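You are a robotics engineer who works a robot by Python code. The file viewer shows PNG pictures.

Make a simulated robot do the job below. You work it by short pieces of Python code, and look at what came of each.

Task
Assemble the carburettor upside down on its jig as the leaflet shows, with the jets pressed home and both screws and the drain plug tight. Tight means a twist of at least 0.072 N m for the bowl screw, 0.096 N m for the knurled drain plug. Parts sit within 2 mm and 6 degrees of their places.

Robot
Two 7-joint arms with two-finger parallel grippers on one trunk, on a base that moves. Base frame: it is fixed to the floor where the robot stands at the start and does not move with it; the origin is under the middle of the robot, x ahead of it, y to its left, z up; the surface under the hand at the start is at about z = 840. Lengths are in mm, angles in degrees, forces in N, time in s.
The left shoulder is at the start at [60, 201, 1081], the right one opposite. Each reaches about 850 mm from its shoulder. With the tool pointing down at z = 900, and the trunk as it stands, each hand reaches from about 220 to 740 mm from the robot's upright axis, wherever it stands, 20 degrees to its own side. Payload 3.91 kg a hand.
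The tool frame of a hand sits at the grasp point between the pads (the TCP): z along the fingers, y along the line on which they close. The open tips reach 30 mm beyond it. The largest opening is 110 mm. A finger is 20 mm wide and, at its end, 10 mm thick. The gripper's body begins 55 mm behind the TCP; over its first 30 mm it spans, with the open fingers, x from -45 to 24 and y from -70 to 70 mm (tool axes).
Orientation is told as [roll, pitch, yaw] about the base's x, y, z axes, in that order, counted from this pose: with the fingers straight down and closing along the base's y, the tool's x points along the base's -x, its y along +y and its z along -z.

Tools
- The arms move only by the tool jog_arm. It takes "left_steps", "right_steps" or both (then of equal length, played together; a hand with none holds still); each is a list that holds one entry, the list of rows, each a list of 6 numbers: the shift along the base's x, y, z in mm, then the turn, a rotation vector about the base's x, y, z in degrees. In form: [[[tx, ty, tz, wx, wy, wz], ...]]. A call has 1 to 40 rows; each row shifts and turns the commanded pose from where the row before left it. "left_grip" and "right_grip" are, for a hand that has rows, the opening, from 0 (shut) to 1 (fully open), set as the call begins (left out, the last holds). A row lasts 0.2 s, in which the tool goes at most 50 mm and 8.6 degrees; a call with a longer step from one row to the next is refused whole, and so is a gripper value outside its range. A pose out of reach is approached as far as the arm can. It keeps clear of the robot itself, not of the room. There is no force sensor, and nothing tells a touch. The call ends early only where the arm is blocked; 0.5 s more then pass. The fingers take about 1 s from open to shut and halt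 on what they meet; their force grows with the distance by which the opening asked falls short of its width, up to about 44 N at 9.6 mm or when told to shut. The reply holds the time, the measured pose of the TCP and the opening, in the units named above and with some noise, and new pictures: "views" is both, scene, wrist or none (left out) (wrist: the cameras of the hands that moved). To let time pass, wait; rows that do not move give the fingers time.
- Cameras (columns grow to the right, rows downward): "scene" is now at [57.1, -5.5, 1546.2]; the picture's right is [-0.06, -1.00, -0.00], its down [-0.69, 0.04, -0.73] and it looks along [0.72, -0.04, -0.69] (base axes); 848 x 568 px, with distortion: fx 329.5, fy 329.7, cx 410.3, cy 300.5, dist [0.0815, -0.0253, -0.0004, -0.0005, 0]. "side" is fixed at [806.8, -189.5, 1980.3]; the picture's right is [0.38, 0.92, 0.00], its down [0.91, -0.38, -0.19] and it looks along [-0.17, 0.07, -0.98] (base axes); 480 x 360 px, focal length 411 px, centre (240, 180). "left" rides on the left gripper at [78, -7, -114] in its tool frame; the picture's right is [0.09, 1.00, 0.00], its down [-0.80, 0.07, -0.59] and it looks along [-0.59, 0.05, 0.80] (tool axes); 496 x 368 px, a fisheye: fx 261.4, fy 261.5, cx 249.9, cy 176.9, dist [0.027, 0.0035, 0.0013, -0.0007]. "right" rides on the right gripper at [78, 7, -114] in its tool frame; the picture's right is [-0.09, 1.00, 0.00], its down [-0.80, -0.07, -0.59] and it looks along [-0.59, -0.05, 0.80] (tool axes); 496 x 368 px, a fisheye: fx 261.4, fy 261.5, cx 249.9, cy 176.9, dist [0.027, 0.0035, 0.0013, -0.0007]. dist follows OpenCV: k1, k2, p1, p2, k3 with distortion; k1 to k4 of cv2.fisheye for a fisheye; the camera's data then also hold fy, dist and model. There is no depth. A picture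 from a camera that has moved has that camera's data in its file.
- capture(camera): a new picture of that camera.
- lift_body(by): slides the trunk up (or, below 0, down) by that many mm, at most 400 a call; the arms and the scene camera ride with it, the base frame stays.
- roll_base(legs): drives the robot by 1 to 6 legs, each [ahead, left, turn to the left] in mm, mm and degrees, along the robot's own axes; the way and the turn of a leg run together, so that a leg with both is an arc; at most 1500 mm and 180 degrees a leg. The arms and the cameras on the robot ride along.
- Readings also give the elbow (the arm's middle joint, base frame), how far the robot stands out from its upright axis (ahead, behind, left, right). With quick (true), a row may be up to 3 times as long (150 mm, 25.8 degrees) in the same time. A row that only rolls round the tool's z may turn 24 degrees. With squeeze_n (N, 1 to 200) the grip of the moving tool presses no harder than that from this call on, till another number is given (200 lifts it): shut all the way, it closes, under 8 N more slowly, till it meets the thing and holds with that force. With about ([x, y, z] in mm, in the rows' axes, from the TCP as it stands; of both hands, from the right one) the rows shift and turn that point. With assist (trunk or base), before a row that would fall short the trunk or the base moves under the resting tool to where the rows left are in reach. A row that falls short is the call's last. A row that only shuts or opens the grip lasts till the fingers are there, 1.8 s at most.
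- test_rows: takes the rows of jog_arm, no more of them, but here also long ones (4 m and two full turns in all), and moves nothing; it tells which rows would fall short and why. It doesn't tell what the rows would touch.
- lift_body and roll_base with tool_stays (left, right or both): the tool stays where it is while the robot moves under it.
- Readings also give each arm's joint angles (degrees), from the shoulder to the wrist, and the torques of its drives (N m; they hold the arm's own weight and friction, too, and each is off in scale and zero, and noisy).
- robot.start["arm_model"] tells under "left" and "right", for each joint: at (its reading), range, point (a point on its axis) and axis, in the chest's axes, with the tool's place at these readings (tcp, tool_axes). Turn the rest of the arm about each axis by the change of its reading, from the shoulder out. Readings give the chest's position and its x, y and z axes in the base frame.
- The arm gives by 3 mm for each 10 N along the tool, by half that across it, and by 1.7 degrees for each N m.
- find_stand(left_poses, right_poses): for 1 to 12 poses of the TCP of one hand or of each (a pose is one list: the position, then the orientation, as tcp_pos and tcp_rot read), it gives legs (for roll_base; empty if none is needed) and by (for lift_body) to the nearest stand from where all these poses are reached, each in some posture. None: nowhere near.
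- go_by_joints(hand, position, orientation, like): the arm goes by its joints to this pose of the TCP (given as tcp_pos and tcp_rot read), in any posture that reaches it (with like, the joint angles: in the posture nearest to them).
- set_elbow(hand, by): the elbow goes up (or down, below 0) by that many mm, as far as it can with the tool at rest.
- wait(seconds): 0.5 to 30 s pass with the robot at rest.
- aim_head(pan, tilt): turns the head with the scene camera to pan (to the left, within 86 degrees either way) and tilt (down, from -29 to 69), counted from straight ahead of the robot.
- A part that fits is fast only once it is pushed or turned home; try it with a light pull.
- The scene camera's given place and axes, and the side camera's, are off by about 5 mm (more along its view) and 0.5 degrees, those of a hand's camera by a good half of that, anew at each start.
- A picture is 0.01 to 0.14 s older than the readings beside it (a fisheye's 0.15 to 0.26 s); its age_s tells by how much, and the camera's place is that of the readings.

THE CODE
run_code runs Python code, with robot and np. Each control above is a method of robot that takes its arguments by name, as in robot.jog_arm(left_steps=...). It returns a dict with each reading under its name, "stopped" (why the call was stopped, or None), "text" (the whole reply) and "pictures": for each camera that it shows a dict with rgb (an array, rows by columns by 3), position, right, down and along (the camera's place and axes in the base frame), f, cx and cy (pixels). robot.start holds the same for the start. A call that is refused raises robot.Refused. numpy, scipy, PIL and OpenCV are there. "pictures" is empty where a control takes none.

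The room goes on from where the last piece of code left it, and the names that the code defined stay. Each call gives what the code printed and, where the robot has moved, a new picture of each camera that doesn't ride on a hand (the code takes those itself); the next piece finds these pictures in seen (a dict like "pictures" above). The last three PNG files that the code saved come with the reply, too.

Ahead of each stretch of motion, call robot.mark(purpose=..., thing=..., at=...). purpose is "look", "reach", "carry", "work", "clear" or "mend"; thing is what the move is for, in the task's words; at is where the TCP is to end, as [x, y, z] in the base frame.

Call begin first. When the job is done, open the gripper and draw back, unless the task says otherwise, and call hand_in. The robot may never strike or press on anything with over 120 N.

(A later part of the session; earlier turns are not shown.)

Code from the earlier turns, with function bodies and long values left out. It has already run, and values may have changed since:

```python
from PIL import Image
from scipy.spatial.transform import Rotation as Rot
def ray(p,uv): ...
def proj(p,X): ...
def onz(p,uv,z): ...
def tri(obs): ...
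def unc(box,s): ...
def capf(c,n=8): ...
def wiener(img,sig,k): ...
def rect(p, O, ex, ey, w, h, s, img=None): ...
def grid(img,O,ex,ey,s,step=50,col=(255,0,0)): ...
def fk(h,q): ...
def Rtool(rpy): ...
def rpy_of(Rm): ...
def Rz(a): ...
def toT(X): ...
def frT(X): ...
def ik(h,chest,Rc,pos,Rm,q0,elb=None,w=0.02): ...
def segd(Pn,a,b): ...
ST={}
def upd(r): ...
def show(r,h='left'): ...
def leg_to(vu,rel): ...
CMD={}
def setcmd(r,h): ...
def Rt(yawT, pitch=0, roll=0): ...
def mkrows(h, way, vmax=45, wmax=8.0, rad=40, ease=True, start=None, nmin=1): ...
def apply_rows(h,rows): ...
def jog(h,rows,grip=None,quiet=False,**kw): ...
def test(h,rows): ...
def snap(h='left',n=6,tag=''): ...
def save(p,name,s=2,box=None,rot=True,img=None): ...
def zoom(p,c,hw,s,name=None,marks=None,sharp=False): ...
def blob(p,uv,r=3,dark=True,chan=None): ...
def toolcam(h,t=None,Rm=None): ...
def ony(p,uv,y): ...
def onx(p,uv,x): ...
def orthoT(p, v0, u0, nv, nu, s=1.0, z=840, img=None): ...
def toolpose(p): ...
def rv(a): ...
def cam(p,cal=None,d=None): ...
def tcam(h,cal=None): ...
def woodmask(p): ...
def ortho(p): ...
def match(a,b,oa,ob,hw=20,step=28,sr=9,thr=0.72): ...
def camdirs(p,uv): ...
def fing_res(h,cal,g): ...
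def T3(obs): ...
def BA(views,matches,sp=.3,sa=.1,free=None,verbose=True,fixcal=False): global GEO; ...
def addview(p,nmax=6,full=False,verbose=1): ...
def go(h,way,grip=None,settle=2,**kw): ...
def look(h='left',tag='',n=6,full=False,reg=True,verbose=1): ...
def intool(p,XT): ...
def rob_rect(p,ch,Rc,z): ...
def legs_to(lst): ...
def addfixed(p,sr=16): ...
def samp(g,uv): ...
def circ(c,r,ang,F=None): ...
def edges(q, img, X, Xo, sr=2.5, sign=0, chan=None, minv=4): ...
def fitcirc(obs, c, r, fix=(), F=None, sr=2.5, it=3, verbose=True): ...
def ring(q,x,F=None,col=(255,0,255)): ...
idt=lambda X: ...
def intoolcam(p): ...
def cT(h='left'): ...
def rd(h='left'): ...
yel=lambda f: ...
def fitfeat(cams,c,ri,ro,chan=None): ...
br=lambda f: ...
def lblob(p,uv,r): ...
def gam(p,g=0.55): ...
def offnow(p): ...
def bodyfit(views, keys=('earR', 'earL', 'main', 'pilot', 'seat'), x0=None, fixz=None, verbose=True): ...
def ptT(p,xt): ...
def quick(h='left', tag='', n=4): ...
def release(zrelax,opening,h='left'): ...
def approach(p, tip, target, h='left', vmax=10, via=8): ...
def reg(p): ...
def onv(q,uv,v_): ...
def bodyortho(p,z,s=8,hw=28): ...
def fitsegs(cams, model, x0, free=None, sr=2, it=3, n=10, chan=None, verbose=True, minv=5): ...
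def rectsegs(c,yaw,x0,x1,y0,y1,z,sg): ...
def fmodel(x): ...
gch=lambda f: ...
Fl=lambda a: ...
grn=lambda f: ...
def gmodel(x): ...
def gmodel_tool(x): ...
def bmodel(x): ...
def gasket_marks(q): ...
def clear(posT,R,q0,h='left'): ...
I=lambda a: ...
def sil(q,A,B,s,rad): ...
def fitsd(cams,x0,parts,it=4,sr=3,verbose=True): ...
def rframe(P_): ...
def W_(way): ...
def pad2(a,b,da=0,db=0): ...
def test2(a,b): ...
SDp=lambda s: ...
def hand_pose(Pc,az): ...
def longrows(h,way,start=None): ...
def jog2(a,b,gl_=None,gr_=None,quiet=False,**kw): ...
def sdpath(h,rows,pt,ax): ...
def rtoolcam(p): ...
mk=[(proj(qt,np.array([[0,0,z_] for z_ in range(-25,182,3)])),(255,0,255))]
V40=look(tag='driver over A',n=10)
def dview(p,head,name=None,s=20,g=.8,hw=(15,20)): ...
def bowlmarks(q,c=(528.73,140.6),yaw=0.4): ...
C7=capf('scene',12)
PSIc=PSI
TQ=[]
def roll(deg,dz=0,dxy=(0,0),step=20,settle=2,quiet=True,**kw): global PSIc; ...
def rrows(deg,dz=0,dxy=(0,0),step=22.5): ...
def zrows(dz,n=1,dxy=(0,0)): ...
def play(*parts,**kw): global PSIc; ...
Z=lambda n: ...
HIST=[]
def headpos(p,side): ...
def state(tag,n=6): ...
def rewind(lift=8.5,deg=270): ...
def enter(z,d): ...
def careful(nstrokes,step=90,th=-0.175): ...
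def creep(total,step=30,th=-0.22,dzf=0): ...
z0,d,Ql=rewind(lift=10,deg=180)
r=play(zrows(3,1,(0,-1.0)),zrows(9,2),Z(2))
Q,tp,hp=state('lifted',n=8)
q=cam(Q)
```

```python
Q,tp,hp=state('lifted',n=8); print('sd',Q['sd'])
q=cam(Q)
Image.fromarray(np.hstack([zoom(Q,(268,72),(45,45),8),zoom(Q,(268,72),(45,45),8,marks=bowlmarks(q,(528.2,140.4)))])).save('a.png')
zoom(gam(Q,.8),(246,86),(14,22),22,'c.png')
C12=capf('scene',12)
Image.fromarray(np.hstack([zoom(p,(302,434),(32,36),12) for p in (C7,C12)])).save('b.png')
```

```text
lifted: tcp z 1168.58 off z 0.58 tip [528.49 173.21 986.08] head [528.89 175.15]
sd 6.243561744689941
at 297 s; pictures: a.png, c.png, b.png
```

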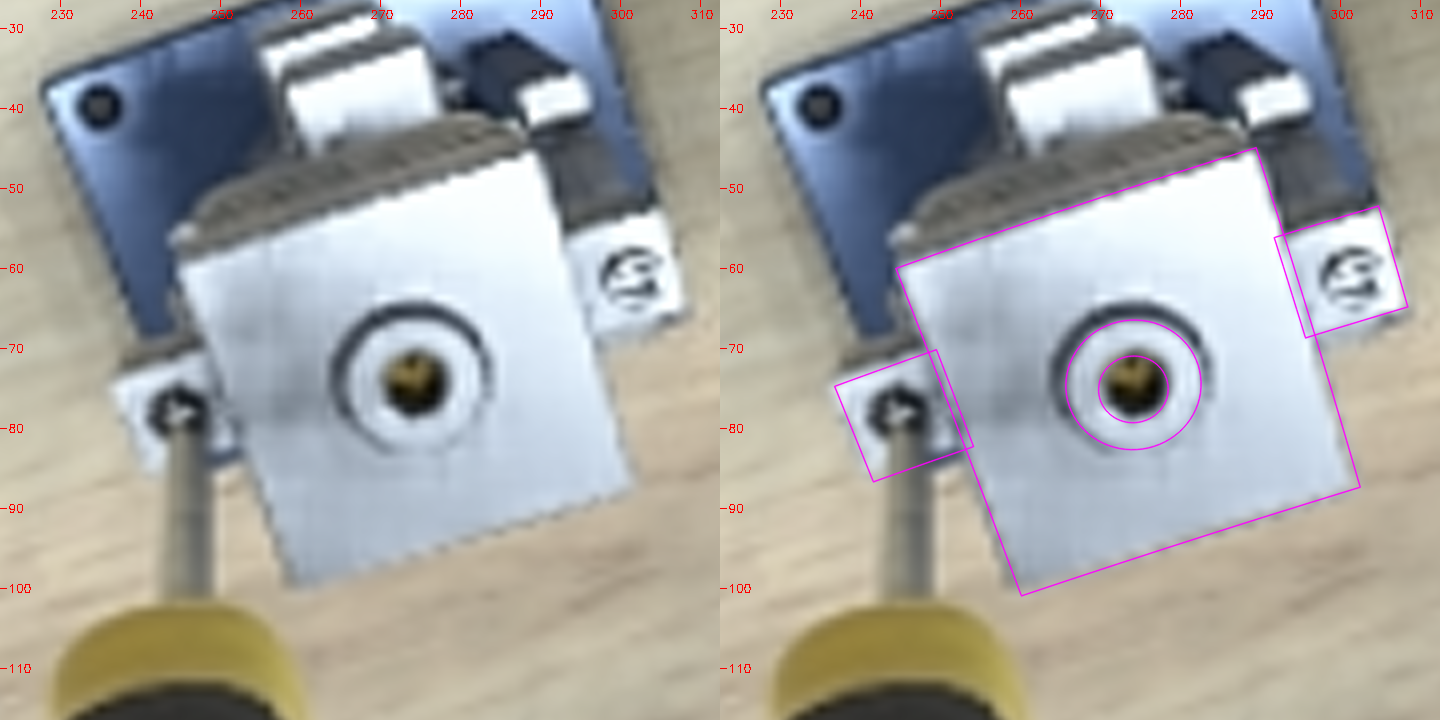

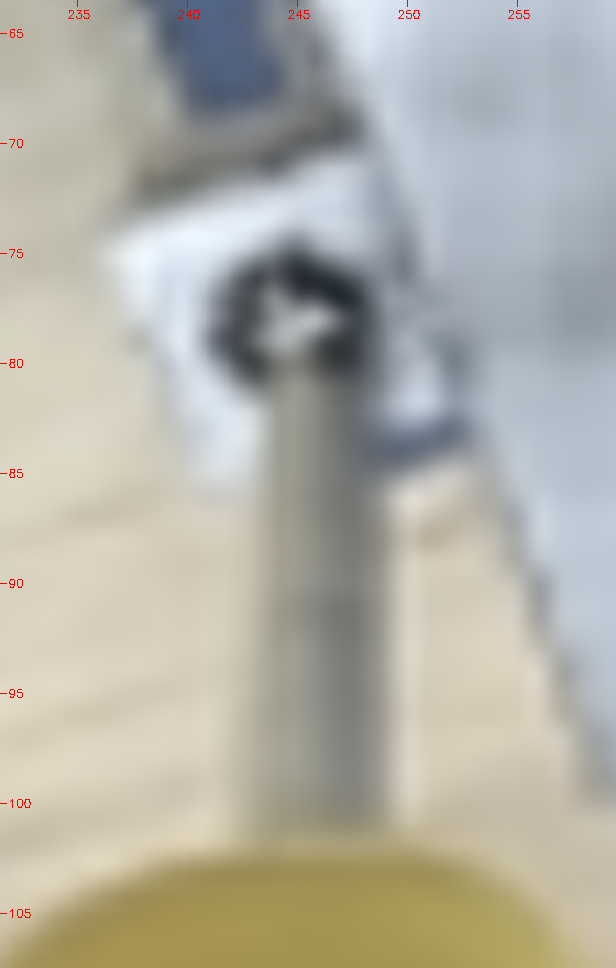

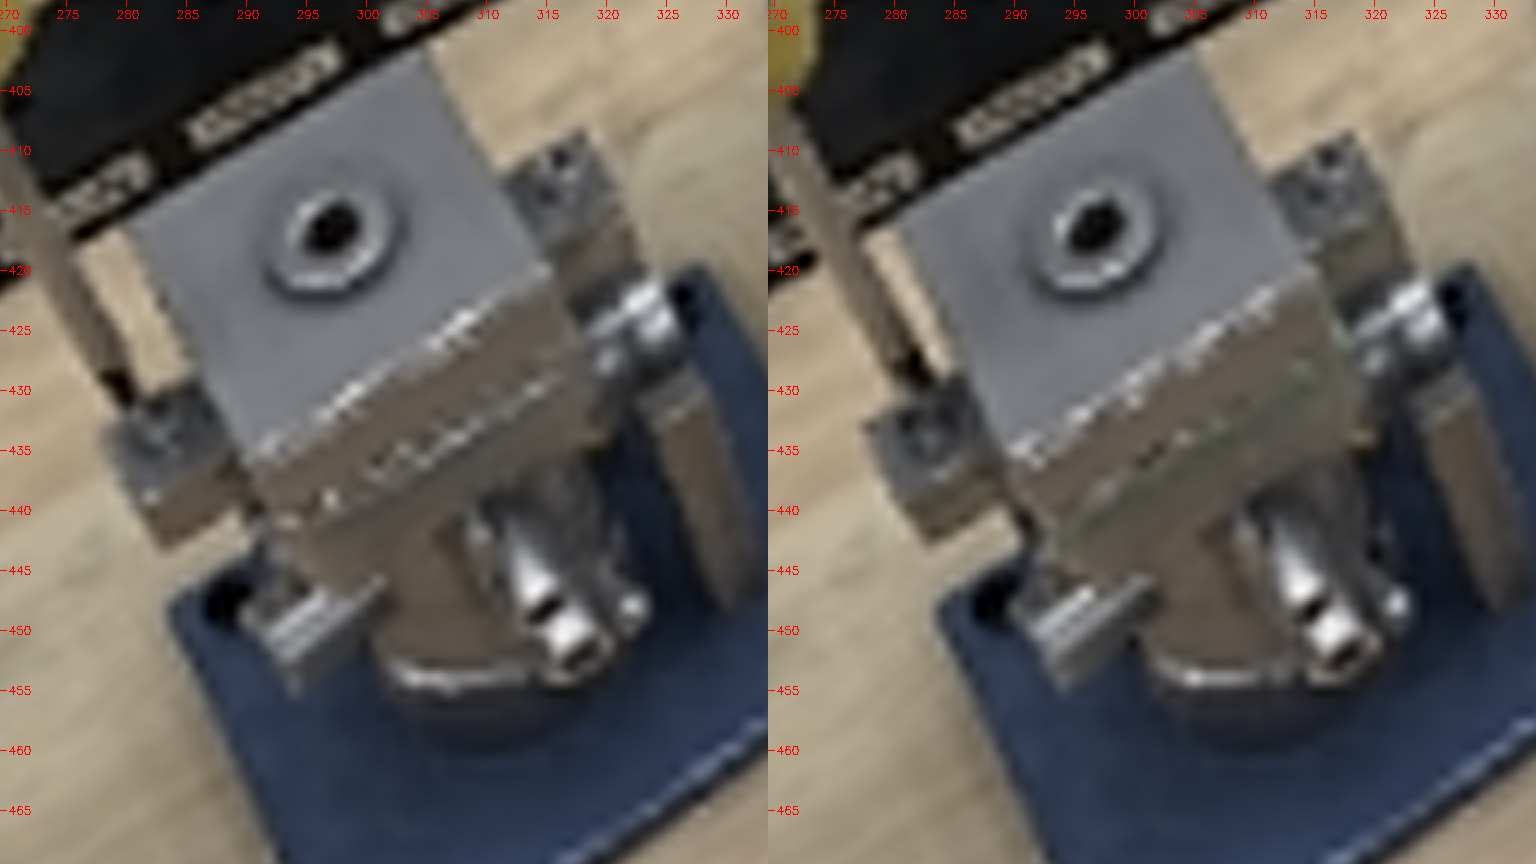

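```python
robot.mark(purpose='reach',thing='bowl screw',at=frT([529,106,1163]).tolist())
SIDE=-1; TIP=np.array([1.0,-0.1,182.5])
c=cT(); n=14
zs=np.array([12,22,25,25,25,25,25,25,25,24,20,13,6,3.]); fs=np.array([0,.03,.13,.26,.4,.54,.68,.81,.92,.98,1,1,1,1.])
dxy=np.array([528.2,107.6])-c[:2]
P_=np.c_[fs*dxy[0],fs*dxy[1],zs]; dP=np.diff(np.vstack([np.zeros(3),P_]),axis=0)
rows=np.c_[frT(dP),np.tile(-CMD['left'][1][:,2]*(105-PSIc)/n,(n,1))]
test('left',rows)
r=play(rows,Z(3))
Q,tp,hp=state('over B',n=10); VB=Q
dview(Q,[*hp,981.3],'a.png'); print(intool(Q,[*hp,981.3]))
R6=capf('right',8); zoom(R6,(325,35),(45,35),10,'b.png')
```

```text
14 rows: every row is in reach
Traceback (most recent call last):
  File "code153", line 9, in <module>
    r=play(rows,Z(3))
  File "code142", line 8, in play
    r=jog('left',rows,quiet=True,**kw)
  File "code10", line 52, in jog
    r=upd(robot.jog_arm(**a,**kw)); apply_rows(h,rows)
          ~~~~~~~~~~~~~^^^^^^^^^^
Refused: row 1 steps farther than a row can; nothing moved
at 297 s; pictures: scene, side
```

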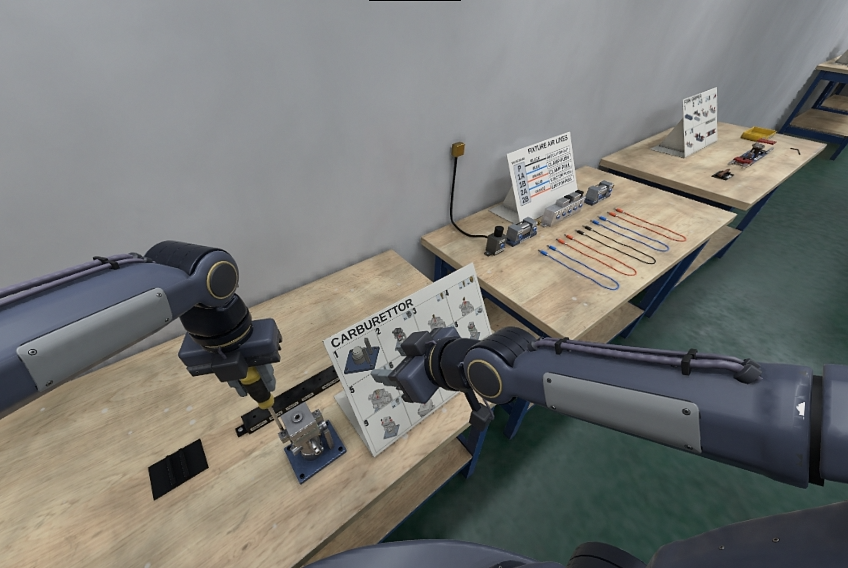

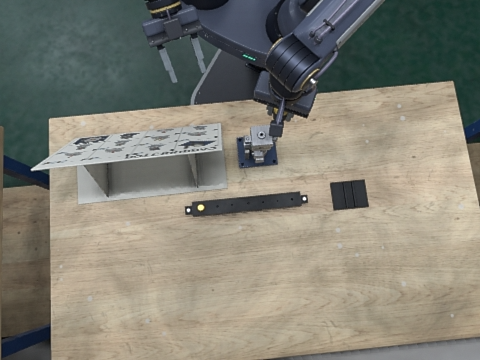

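```python
PSIc=-205.
def play(*parts,**kw):
    global PSIc
    rows=np.vstack(parts); zt_=CMD['left'][1][:,2]
    r=jog('left',rows,quiet=True,**kw); PSIc-=float((rows[:,3:]@zt_).sum())
    TQ.append((PSIc,r['left_joint angles'][6],r['left_joint torques'][6],r['left_tcp_pos'][2],cT()[2]))
    print('psi %.0f q7 %.1f tq %s zread %.1f cmd %s w %.1f t %.1f'%(PSIc,r['left_joint angles'][6],r['left_joint torques'],r['left_tcp_pos'][2],cT(),r['left_gripper_width'],r['t']))
    return r
print(np.degrees(Rot.from_matrix(CMD['left'][1]@Rt(PSIc).T).as_rotvec()))
zs=np.array([13,24,26,26,26,25,15,3.]); fs=np.array([0,.06,.3,.58,.84,.98,1,1.]); n=len(zs)
P_=np.c_[fs*dxy[0],fs*dxy[1],zs]; dP=np.diff(np.vstack([np.zeros(3),P_]),axis=0)
rows=np.c_[frT(dP),np.tile(-CMD['left'][1][:,2]*8.4,(n,1))]
r=play(rows,rrows(-(310-8.4*n),step=23),Z(3))
Q,tp,hp=state('over B',n=10); VB=Q
dview(Q,[*hp,981.3],'a.png'); print(intool(Q,[*hp,981.3]))
R6=capf('right',8); zoom(R6,(325,35),(45,35),10,'b.png')
```

```text
[0. 0. 0.]
psi 105 q7 160.4 tq [-3.0, -5.67, 2.17, -6.5, 0.16, -0.11, -0.13] zread 1168.9 cmd [ 528.2  107.6 1171. ] w 30.1 t 302.0
   over B: tcp z 1170.04 off z -0.96 tip [528.22 105.12 987.54] head [528.63 105.02]
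[  1.21  -0.49 188.74]
at 302 s; pictures: scene, side, a.png, b.png
```

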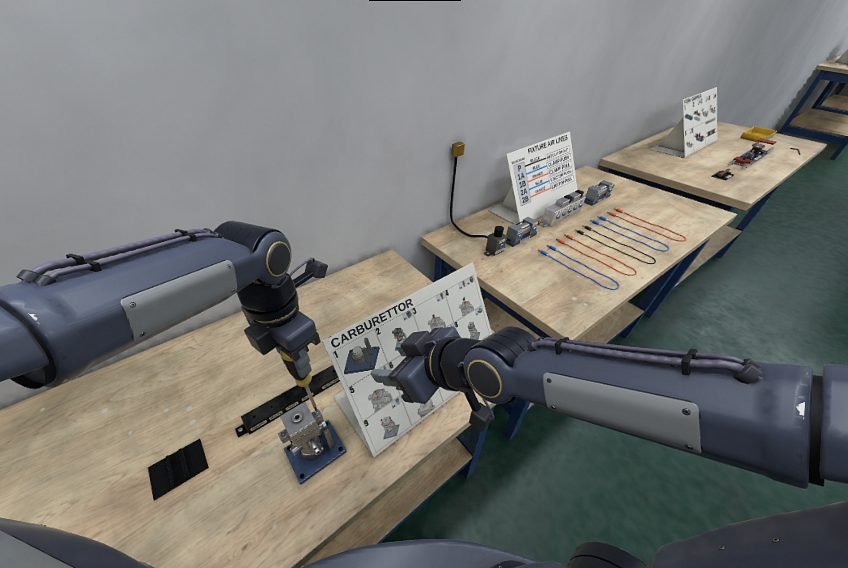

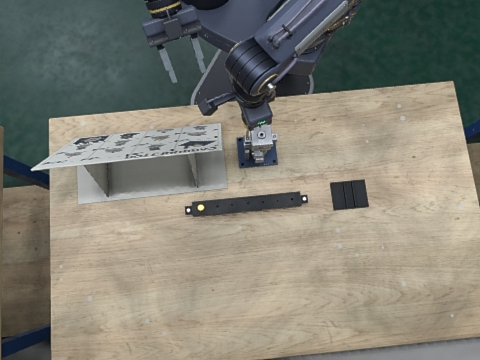

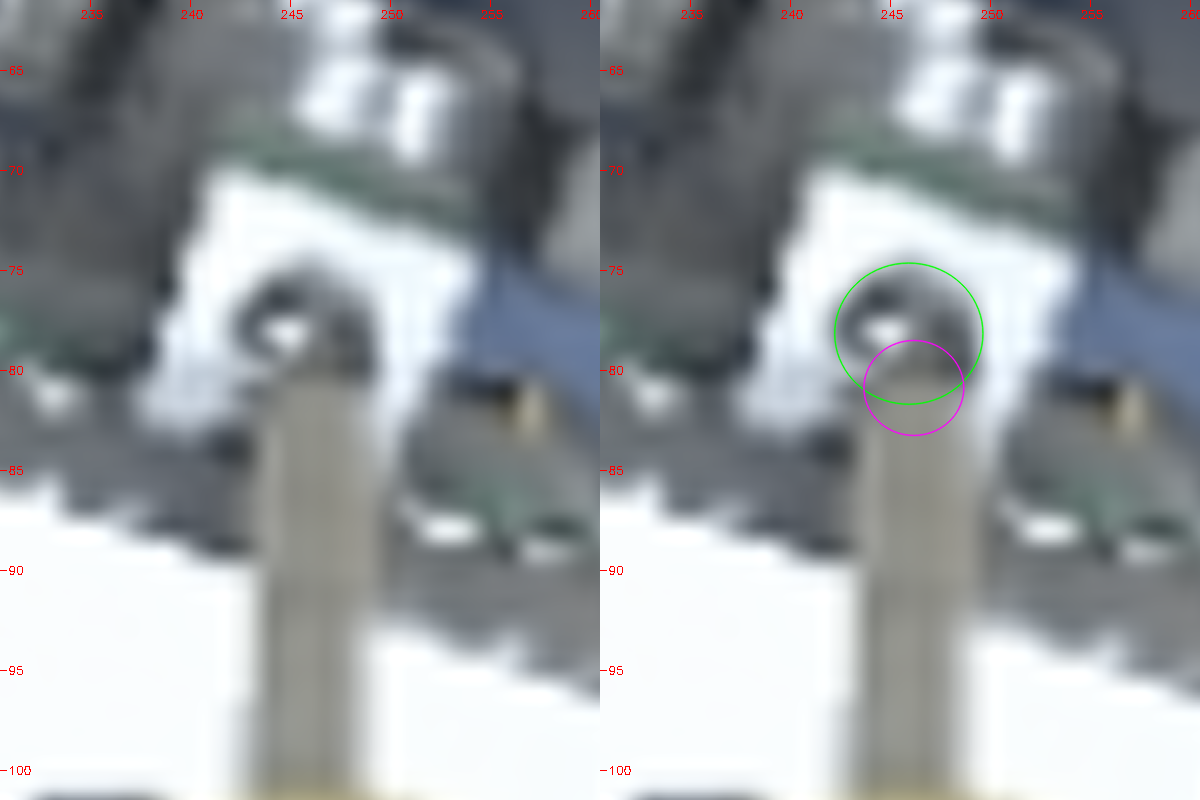

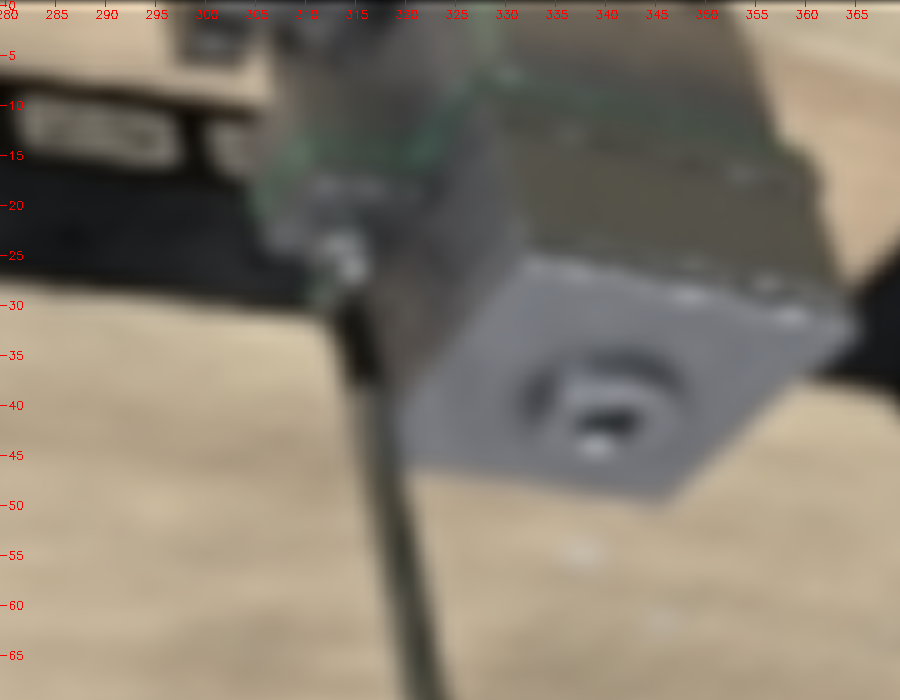

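```python
robot.mark(purpose='work',thing='bowl screw',at=frT([529,106,1158]).tolist())
r=play(zrows(-3,1,(0.4,0)),zrows(1159.3-cT()[2]+3,3),rrows(100,step=17),Z(3))
Q,tp,hp=state('B first'); im1=dview(Q,[*hp,981.3],s=16,hw=(12,14))
if tp[2]<980.5 and np.linalg.norm(tp[:2]-hp)<1.6:
    r=play(rrows(225,dz=-.6),Z(3)); Q,tp,hp=state('end')
Image.fromarray(np.vstack([im1,dview(Q,[*hp,981.3],s=16,hw=(12,14))])).save('a.png')
```

```text
psi 5 q7 62.9 tq [-2.51, -4.22, 1.96, -3.42, 0.29, 0.41, -0.1] zread 1160.3 cmd [ 528.6  107.6 1159.3] w 30.1 t 304.6
   B first: tcp z 1160.98 off z 1.68 tip [529.4  105.25 978.49] head [528.26 105.15]
psi -220 q7 -157.4 tq [-1.93, -5.56, 1.58, -3.09, -0.26, 0.15, -0.11] zread 1160.0 cmd [ 528.6  107.6 1158.7] w 30.0 t 309.1
   end: tcp z 1160.97 off z 2.27 tip [528.6  103.59 978.47] head [529.06 104.59]
at 310 s; pictures: scene, side, a.png
```

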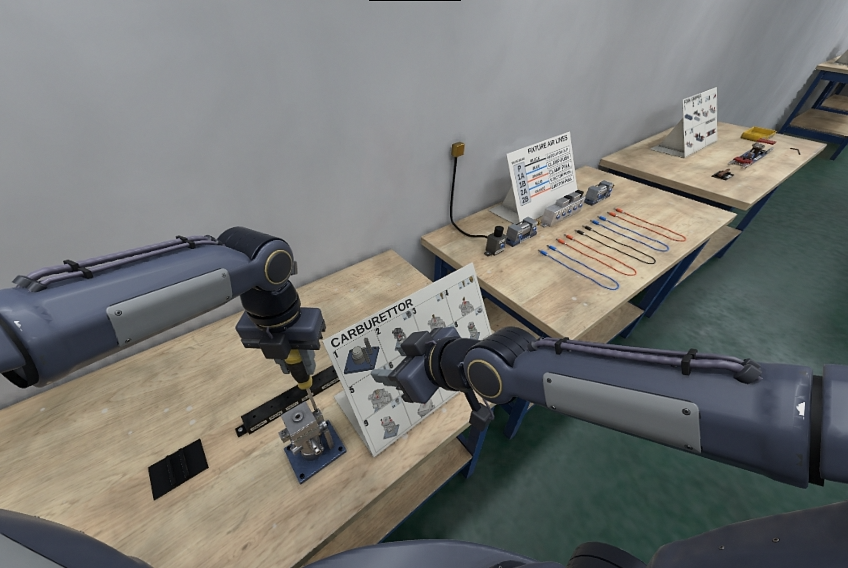

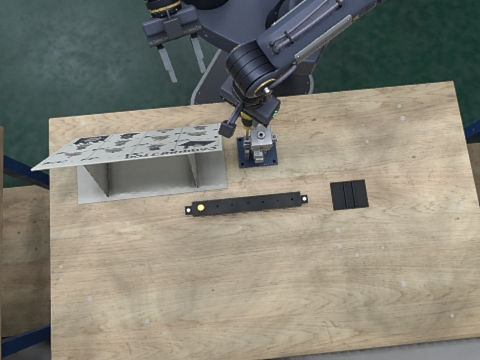

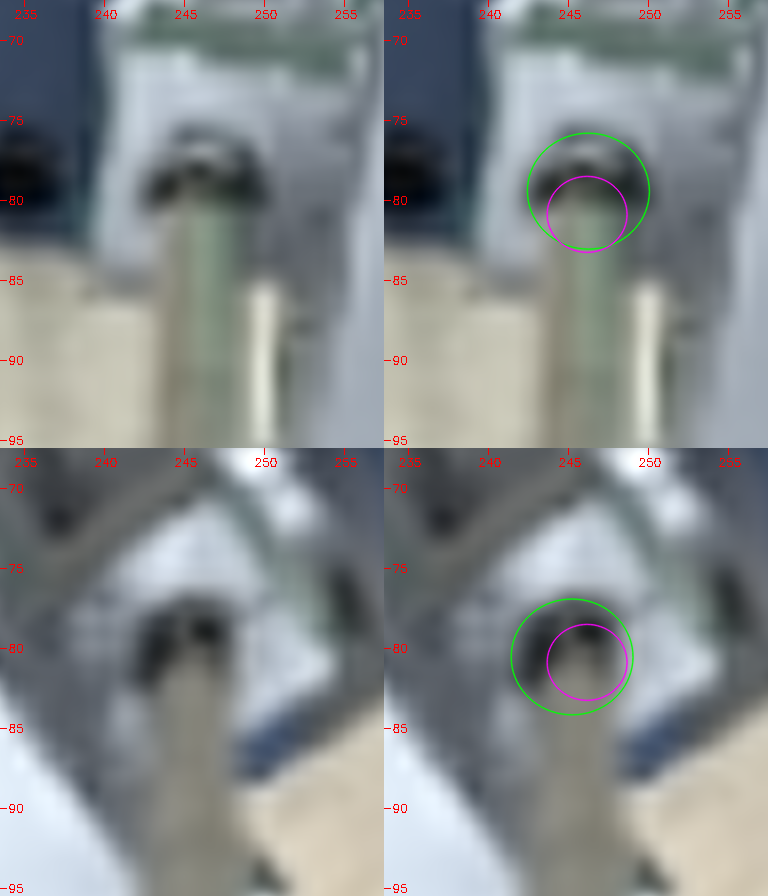

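```python
def collar(p):
    f=p['f32']; yv=(f[...,0]+f[...,1])/2-f[...,2]; yv=yv/np.maximum(f.sum(2)/3,30)
    def cross(a,xs):
        th=(a[:3].mean()+a[-3:].mean())/2; i=np.argmax(a>th); return xs[i-1]+(xs[i]-xs[i-1])*(th-a[i-1])/(a[i]-a[i-1])
    ys=np.arange(97,109); top=cross(yv[97:109,243:250].mean(1),ys)
    xs=np.arange(222,238); l=cross(yv[109:112,222:238].mean(0),xs)
    xs=np.arange(268,252,-1); r_=cross(yv[110:113,268:252:-1].mean(0),xs)
    return np.array([top,(l+r_)/2])
print(collar(V40),collar(VB),collar(Q))
z0,d,Ql=rewind(lift=9)
print(collar(Ql),d)
dview(Ql,[*HIST[-1][5],980.6],'a.png')
```

```text
[102.89 245.24] [102.09 245.12] [102.35 244.74]
psi 50 q7 107.2 tq [-3.59, -6.13, 2.56, -6.43, 0.08, 0.07, -0.13] zread 1165.1 cmd [ 528.6  107.6 1167.7] w 30.0 t 317.1
   lifted: tcp z 1166.08 off z -1.62 tip [528.79 105.89 983.58] head [529.57 105.58]
[102.36 244.8 ] [ 0.78 -0.31]
at 317 s; pictures: scene, side, a.png
```

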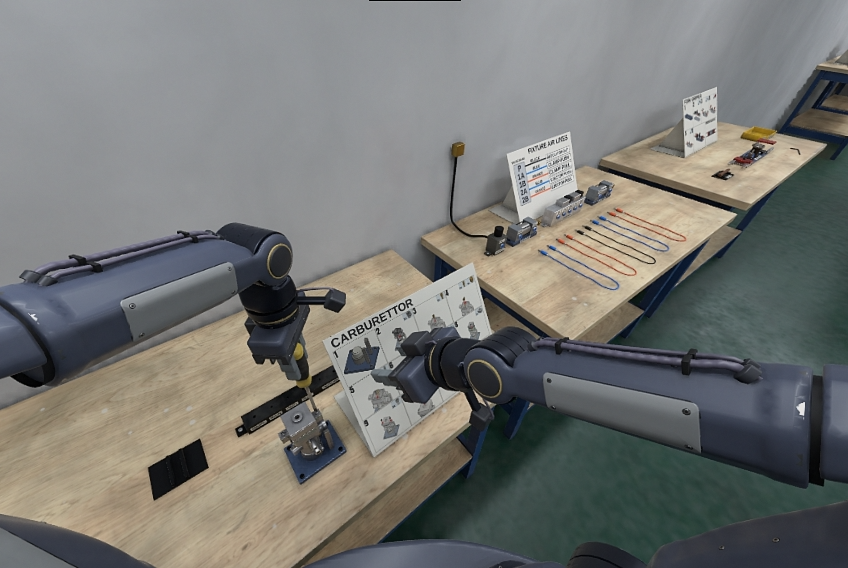

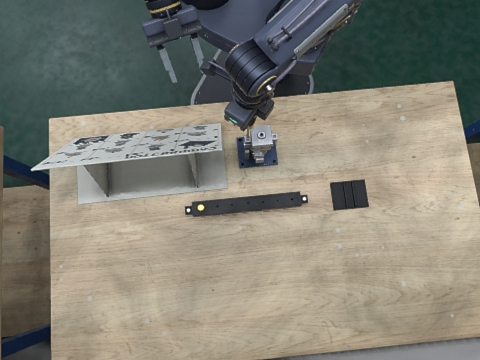

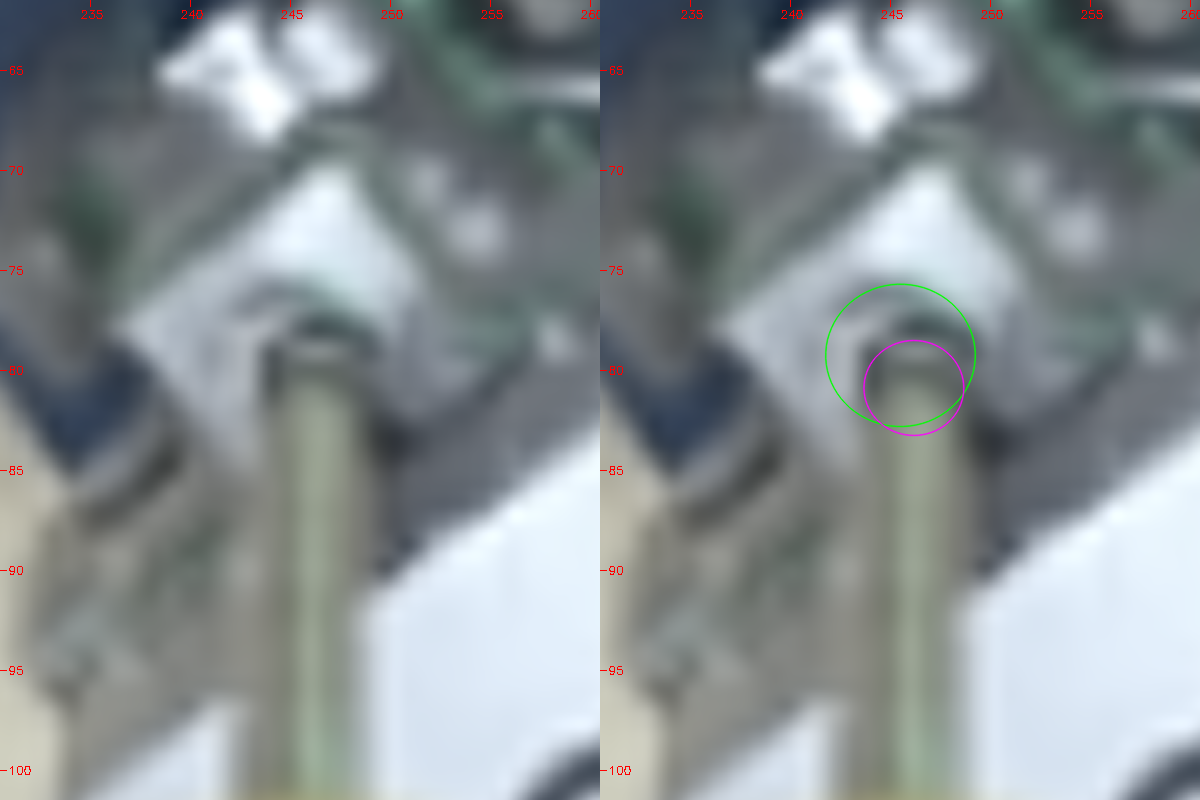

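```python
def settip(p):
    global TIP
    c_=collar(p); TIP=np.array([(102.89-c_[0])*1.3,(c_[1]-245.24)*1.2-0.1,182.5]); return TIP
def state(tag,n=5):
    import io,contextlib
    with contextlib.redirect_stdout(io.StringIO()): Q=quick(n=n)
    settip(Q); t,Rw=cam(Q)['T']; tp=ptT(Q,TIP); hp=headpos(Q,SIDE)
    print('   %s: tcp z %.2f off z %.2f tip %s head %s intool %s'%(tag,toT(t)[2],toT(t)[2]-cT()[2],tp,hp,TIP[:2]))
    HIST.append((tag,PSIc,toT(t)[2],cT()[2],tp,hp)); return Q,tp,hp
play(enter(z0+.3,d*.8),rrows(270,dz=-.6),Z(3))
Q,tp,hp=state('end')
dview(Q,[*hp,980],'a.png')
R7=capf('right',8); Image.fromarray(np.hstack([zoom(p,(320,28),(25,25),14) for p in (R6,R7)])).save('b.png')
```

```text
psi -220 q7 -157.1 tq [-2.61, -5.08, 1.61, -3.74, -0.44, 0.0, -0.05] zread 1159.5 cmd [ 529.23  107.35 1158.4 ] w 29.6 t 320.8
   end: tcp z 1160.41 off z 2.01 tip [529.36 104.35 977.91] head [529.18 104.67] intool [ 0.63 -0.61]
at 324 s; pictures: scene, side, a.png, b.png
```

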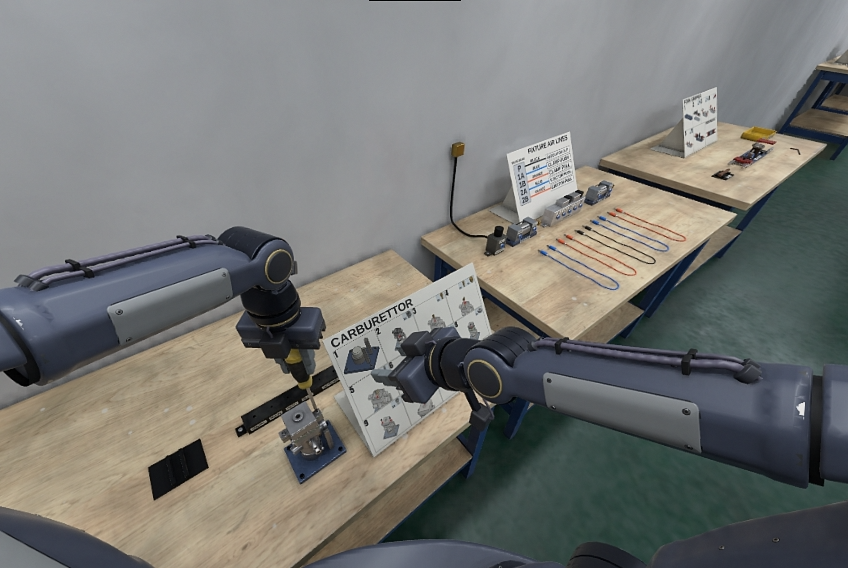

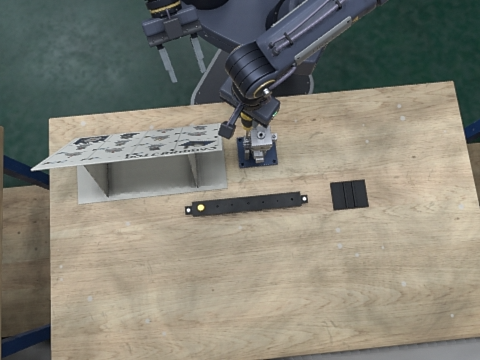

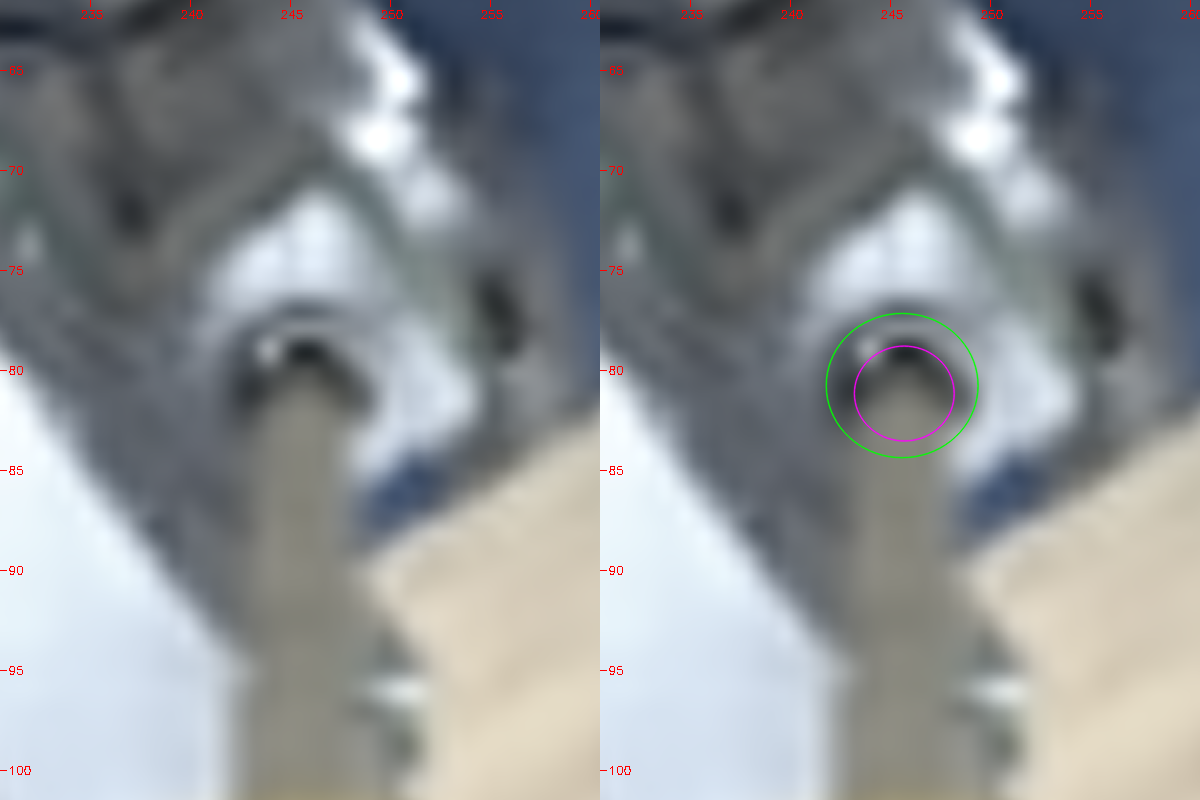

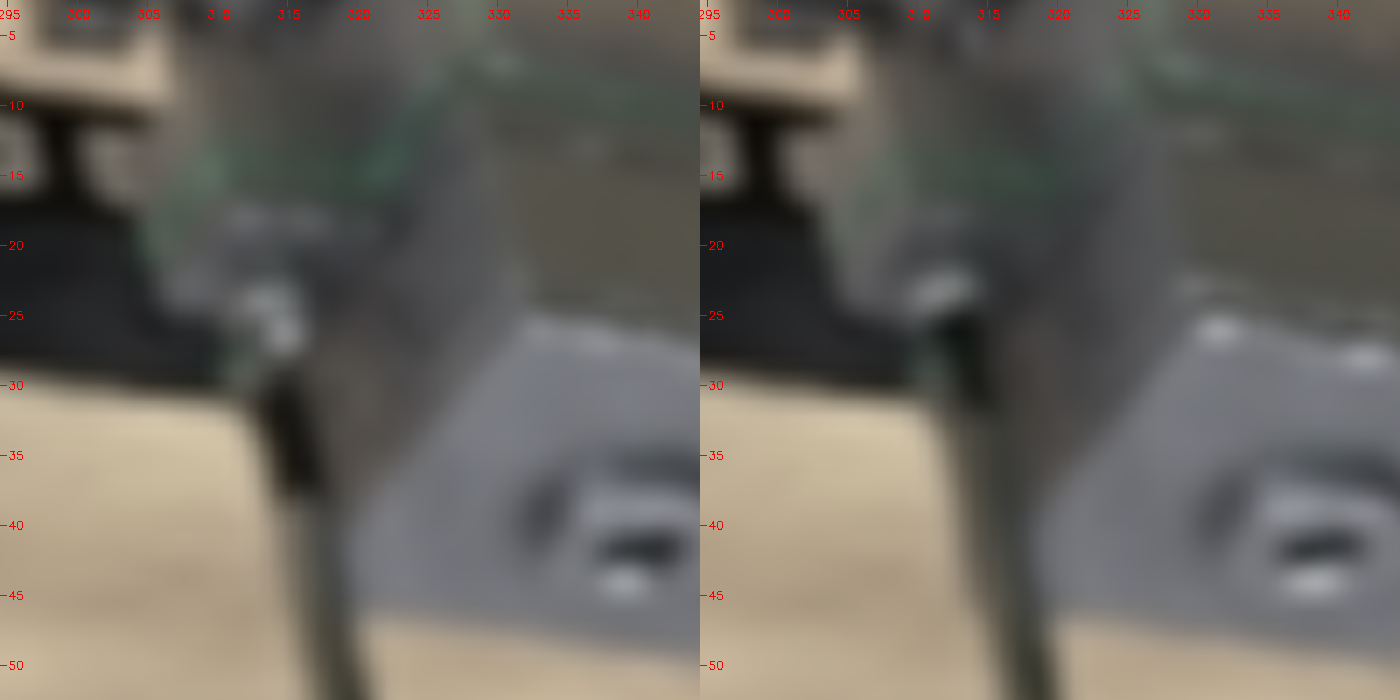

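```python
r=play(Z(1),grip=0,squeeze_n=14)
def stroke(step=135,th=-0.27):
    z0,d,Ql=rewind(lift=9.5); first=True
    for j in range(int(270/step)):
        parts=[enter(z0,d*.8)] if first else []; first=False
        r=play(*parts,rrows(step,dz=-.8*step/360),Z(1 if j<int(270/step)-1 else 2))
        if r['left_joint torques'][6]<th or r['stopped']:
            Q,tp,hp=state('resist',n=3); return Q,True
    Q,tp,hp=state('end',n=3); return Q,False
Q,hit=stroke()
Image.fromarray(np.hstack([zoom(gam(Q,.8),(246,140),(45,80),6,marks=mk),zoom(gam(Q,.8),(246,86),(20,30),16)])).save('a.png')
```

```text
psi -220 q7 -157.0 tq [-2.64, -5.63, 1.7, -3.56, -0.41, 0.12, -0.06] zread 1159.4 cmd [ 529.23  107.35 1158.4 ] w 29.8 t 328.6
psi 50 q7 107.2 tq [-3.09, -7.01, 2.74, -5.9, 0.0, -0.07, -0.13] zread 1163.8 cmd [ 529.23  107.35 1167.9 ] w 29.8 t 332.0
   lifted: tcp z 1164.22 off z -3.68 tip [528.88 107.1  981.73] head [528.83 106.73] intool [ 0.57 -0.15]
psi -85 q7 -25.0 tq [-2.13, -4.69, 1.7, -3.25, 0.18, 0.15, -0.14] zread 1158.0 cmd [ 529.18  107.06 1158.1 ] w 29.5 t 334.3
psi -220 q7 -156.8 tq [-2.01, -5.54, 2.05, -2.83, -0.01, -0.03, -0.14] zread 1157.7 cmd [ 529.18  107.06 1157.8 ] w 29.4 t 336.1
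   end: tcp z 1159.22 off z 1.42 tip [528.76 103.63 976.72] head [528.16 102.81] intool [-0.11  0.57]
at 336 s; pictures: scene, side, a.png
```

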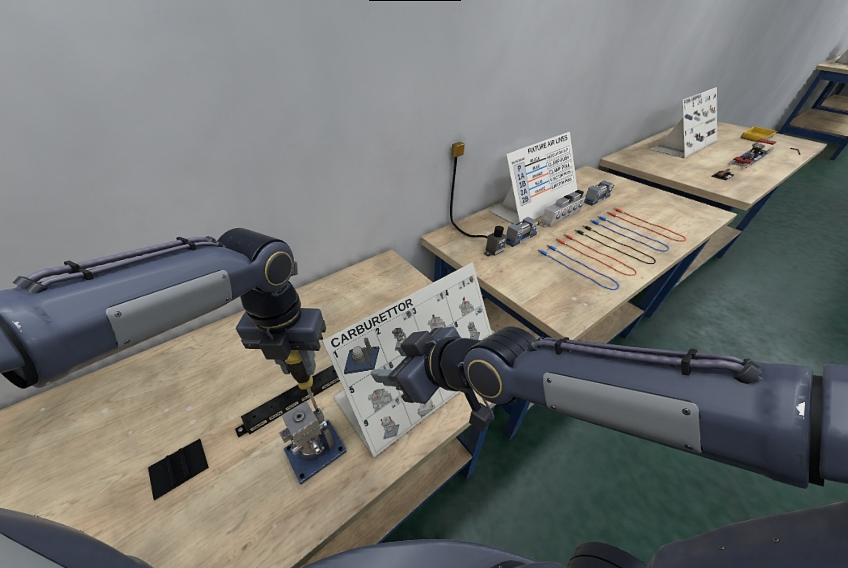

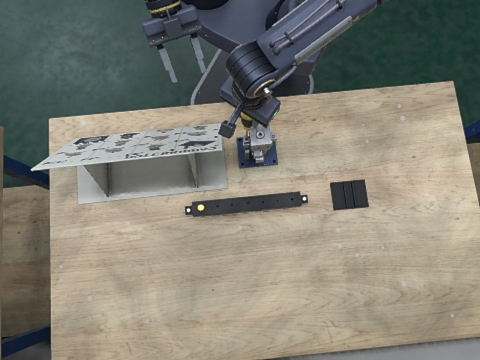

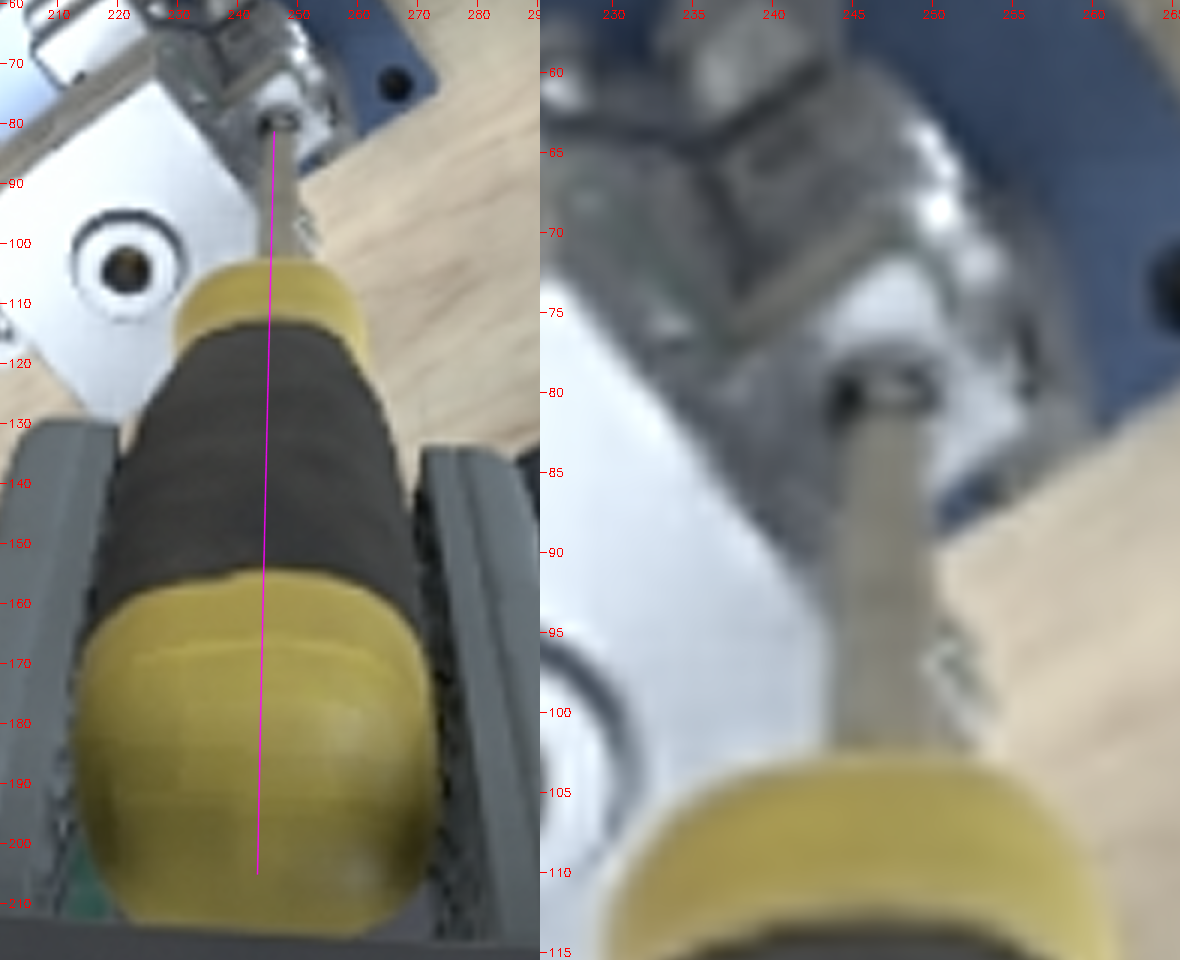

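```python
def stroke(step=135,th=-0.27,up=0.,lift=11.):
    z0,d,Ql=rewind(lift=lift); first=True
    for j in range(int(270/step)):
        parts=[enter(z0+up,d*.8)] if first else []
        r=play(*parts,rrows(step,dz=-.8*step/360,dxy=(0,0.8 if first else 0)),Z(1 if j<int(270/step)-1 else 2)); first=False
        if r['left_joint torques'][6]<th or r['stopped']:
            Q,tp,hp=state('resist',n=3); return Q,True
    Q,tp,hp=state('end',n=3); return Q,False
Q,hit=stroke(up=0.8)
if not hit and HIST[-1][2]<HIST[-3][2]+0.8: Q,hit=stroke(up=0.2)
Image.fromarray(np.hstack([zoom(gam(Q,.8),(246,140),(45,80),6,marks=mk),zoom(gam(Q,.8),(246,86),(20,30),16)])).save('a.png')
```

```text
psi 50 q7 107.4 tq [-2.9, -7.05, 2.62, -5.81, 0.12, -0.08, -0.14] zread 1164.6 cmd [ 529.18  107.06 1168.8 ] w 29.2 t 343.8
   lifted: tcp z 1165.16 off z -3.64 tip [528.12 106.02 982.67] head [528.41 106.12] intool [0.08 0.21]
psi -85 q7 -24.8 tq [-1.69, -4.93, 1.64, -2.9, -0.12, 0.2, -0.13] zread 1157.6 cmd [ 529.41  107.94 1158.3 ] w 29.2 t 346.1
psi -220 q7 -156.9 tq [-1.66, -5.4, 1.69, -3.28, -0.25, 0.15, -0.14] zread 1157.3 cmd [ 529.41  107.94 1158.  ] w 29.2 t 347.9
   end: tcp z 1158.75 off z 0.75 tip [529.27 105.18 976.25] head [528.98 105.35] intool [-0.6   0.03]
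psi 50 q7 107.4 tq [-3.6, -6.47, 2.79, -6.13, -0.02, -0.1, -0.15] zread 1163.9 cmd [ 529.41  107.94 1169.  ] w 29.2 t 352.2
   lifted: tcp z 1163.50 off z -5.50 tip [530.46 109.13 981.  ] head [528.84 107.84] intool [-0.4   0.02]
psi -85 q7 -24.3 tq [-1.98, -4.77, 1.8, -2.5, 0.08, 0.29, -0.1] zread 1155.9 cmd [ 528.11  107.7  1157.9 ] w 29.2 t 354.5
psi -220 q7 -156.2 tq [-1.66, -5.17, 1.65, -2.87, 0.08, 0.32, -0.13] zread 1156.8 cmd [ 528.11  107.7  1157.6 ] w 29.2 t 356.3
   end: tcp z 1157.76 off z 0.16 tip [527.57 104.   975.26] head [528.14 103.68] intool [-0.41  0.2 ]
at 357 s; pictures: scene, side, a.png
```

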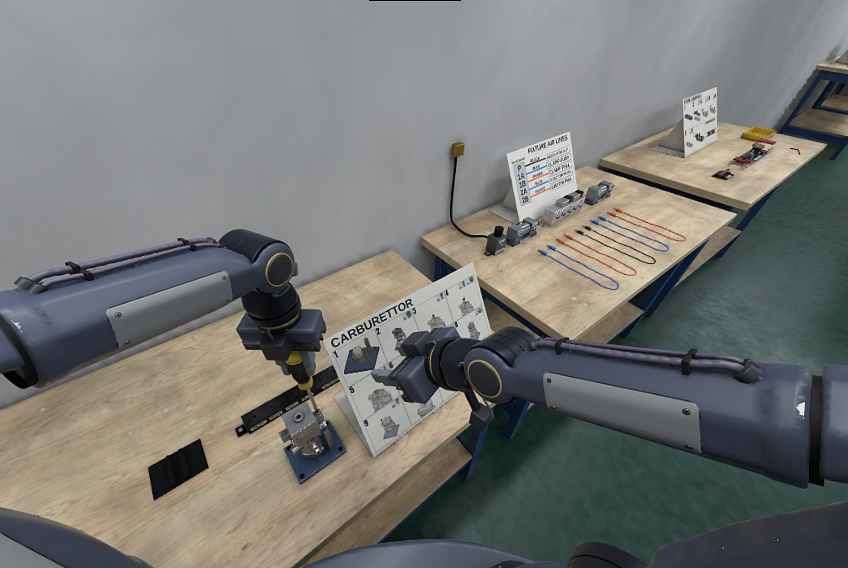

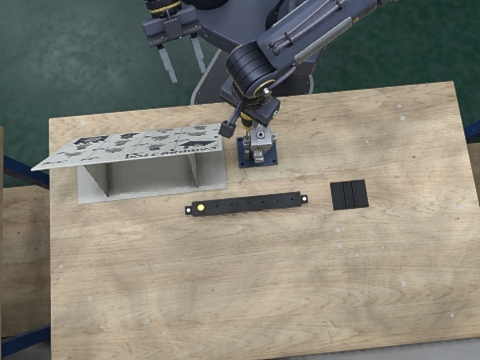

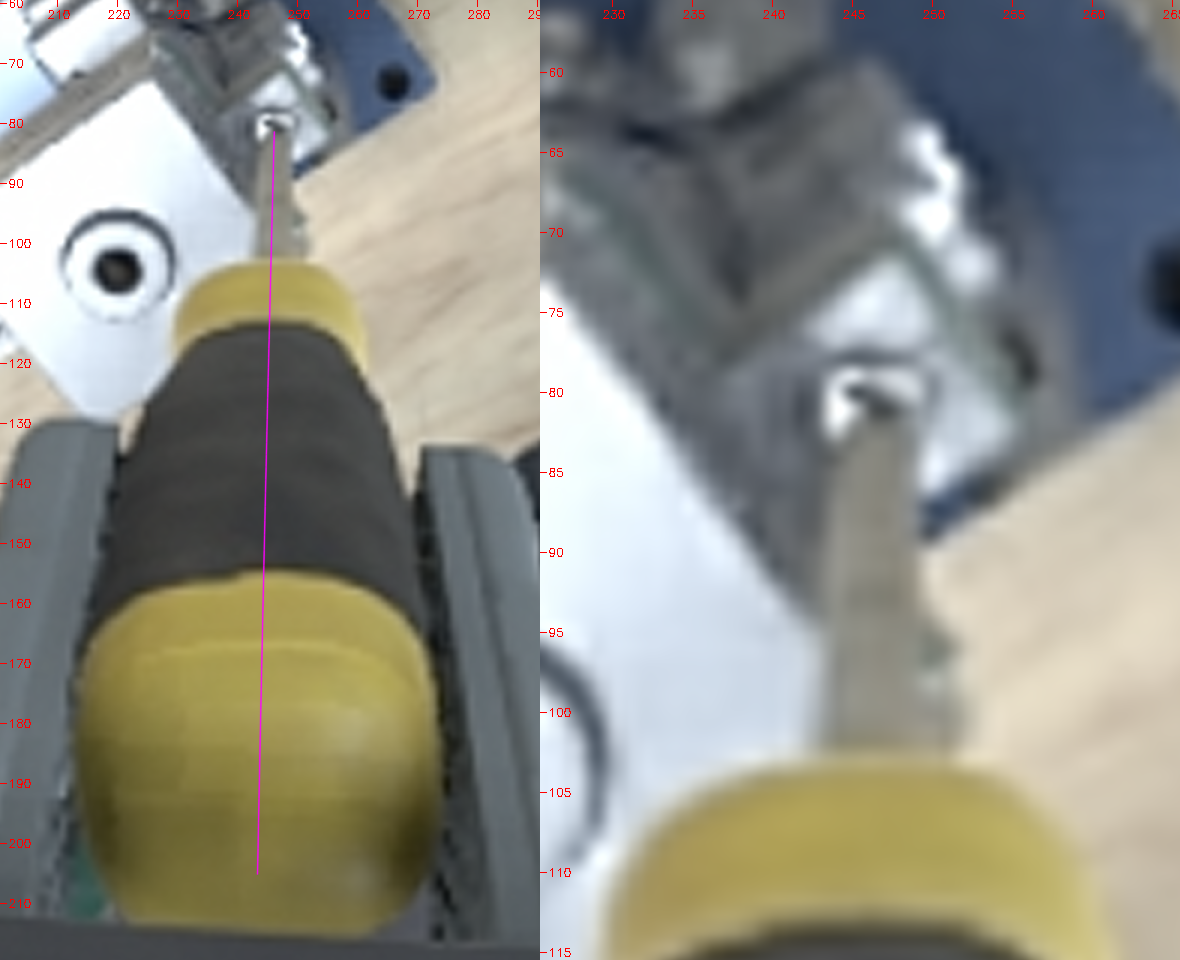

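```python
print(ST['chest position'],ST['trunk travel left (down, up)'])
Q,hit=stroke(step=90,up=1.0,lift=13.5)
Image.fromarray(np.hstack([zoom(gam(Q,.8),(246,140),(45,80),6,marks=mk),zoom(gam(Q,.8),(246,86),(20,30),16)])).save('a.png')
R8=capf('right',6); Image.fromarray(np.hstack([zoom(p,(320,28),(25,25),14) for p in (R7,R8)])).save('b.png')
```

```text
[152.7, 143.0, 1144.5] [-588.0, 2.0]
psi 50 q7 107.8 tq [-2.96, -6.48, 2.54, -5.87, 0.04, -0.08, -0.13] zread 1165.4 cmd [ 528.11  107.7  1171.1 ] w 29.2 t 364.0
   lifted: tcp z 1166.82 off z -4.28 tip [526.97 106.52 984.32] head [528.29 105.69] intool [0.15 0.71]
psi -40 q7 19.8 tq [-2.49, -3.79, 1.65, -2.84, -0.19, 0.43, -0.2] zread 1157.3 cmd [ 529.17  107.83 1158.4 ] w 29.2 t 365.9
psi -130 q7 -68.2 tq [-2.51, -4.97, 1.82, -2.92, -0.29, 0.25, -0.22] zread 1157.1 cmd [ 529.17  107.83 1158.2 ] w 29.2 t 367.5
psi -220 q7 -155.7 tq [-2.38, -6.18, 2.54, -3.28, -0.24, 0.24, -0.43] zread 1156.1 cmd [ 529.17  107.83 1158.  ] w 33.6 t 368.8
   resist: tcp z 1156.22 off z -1.78 tip [529.97 104.61 973.72] head [529.96 104.79] intool [-0.23 -0.16]
at 369 s; pictures: scene, side, a.png, b.png
```

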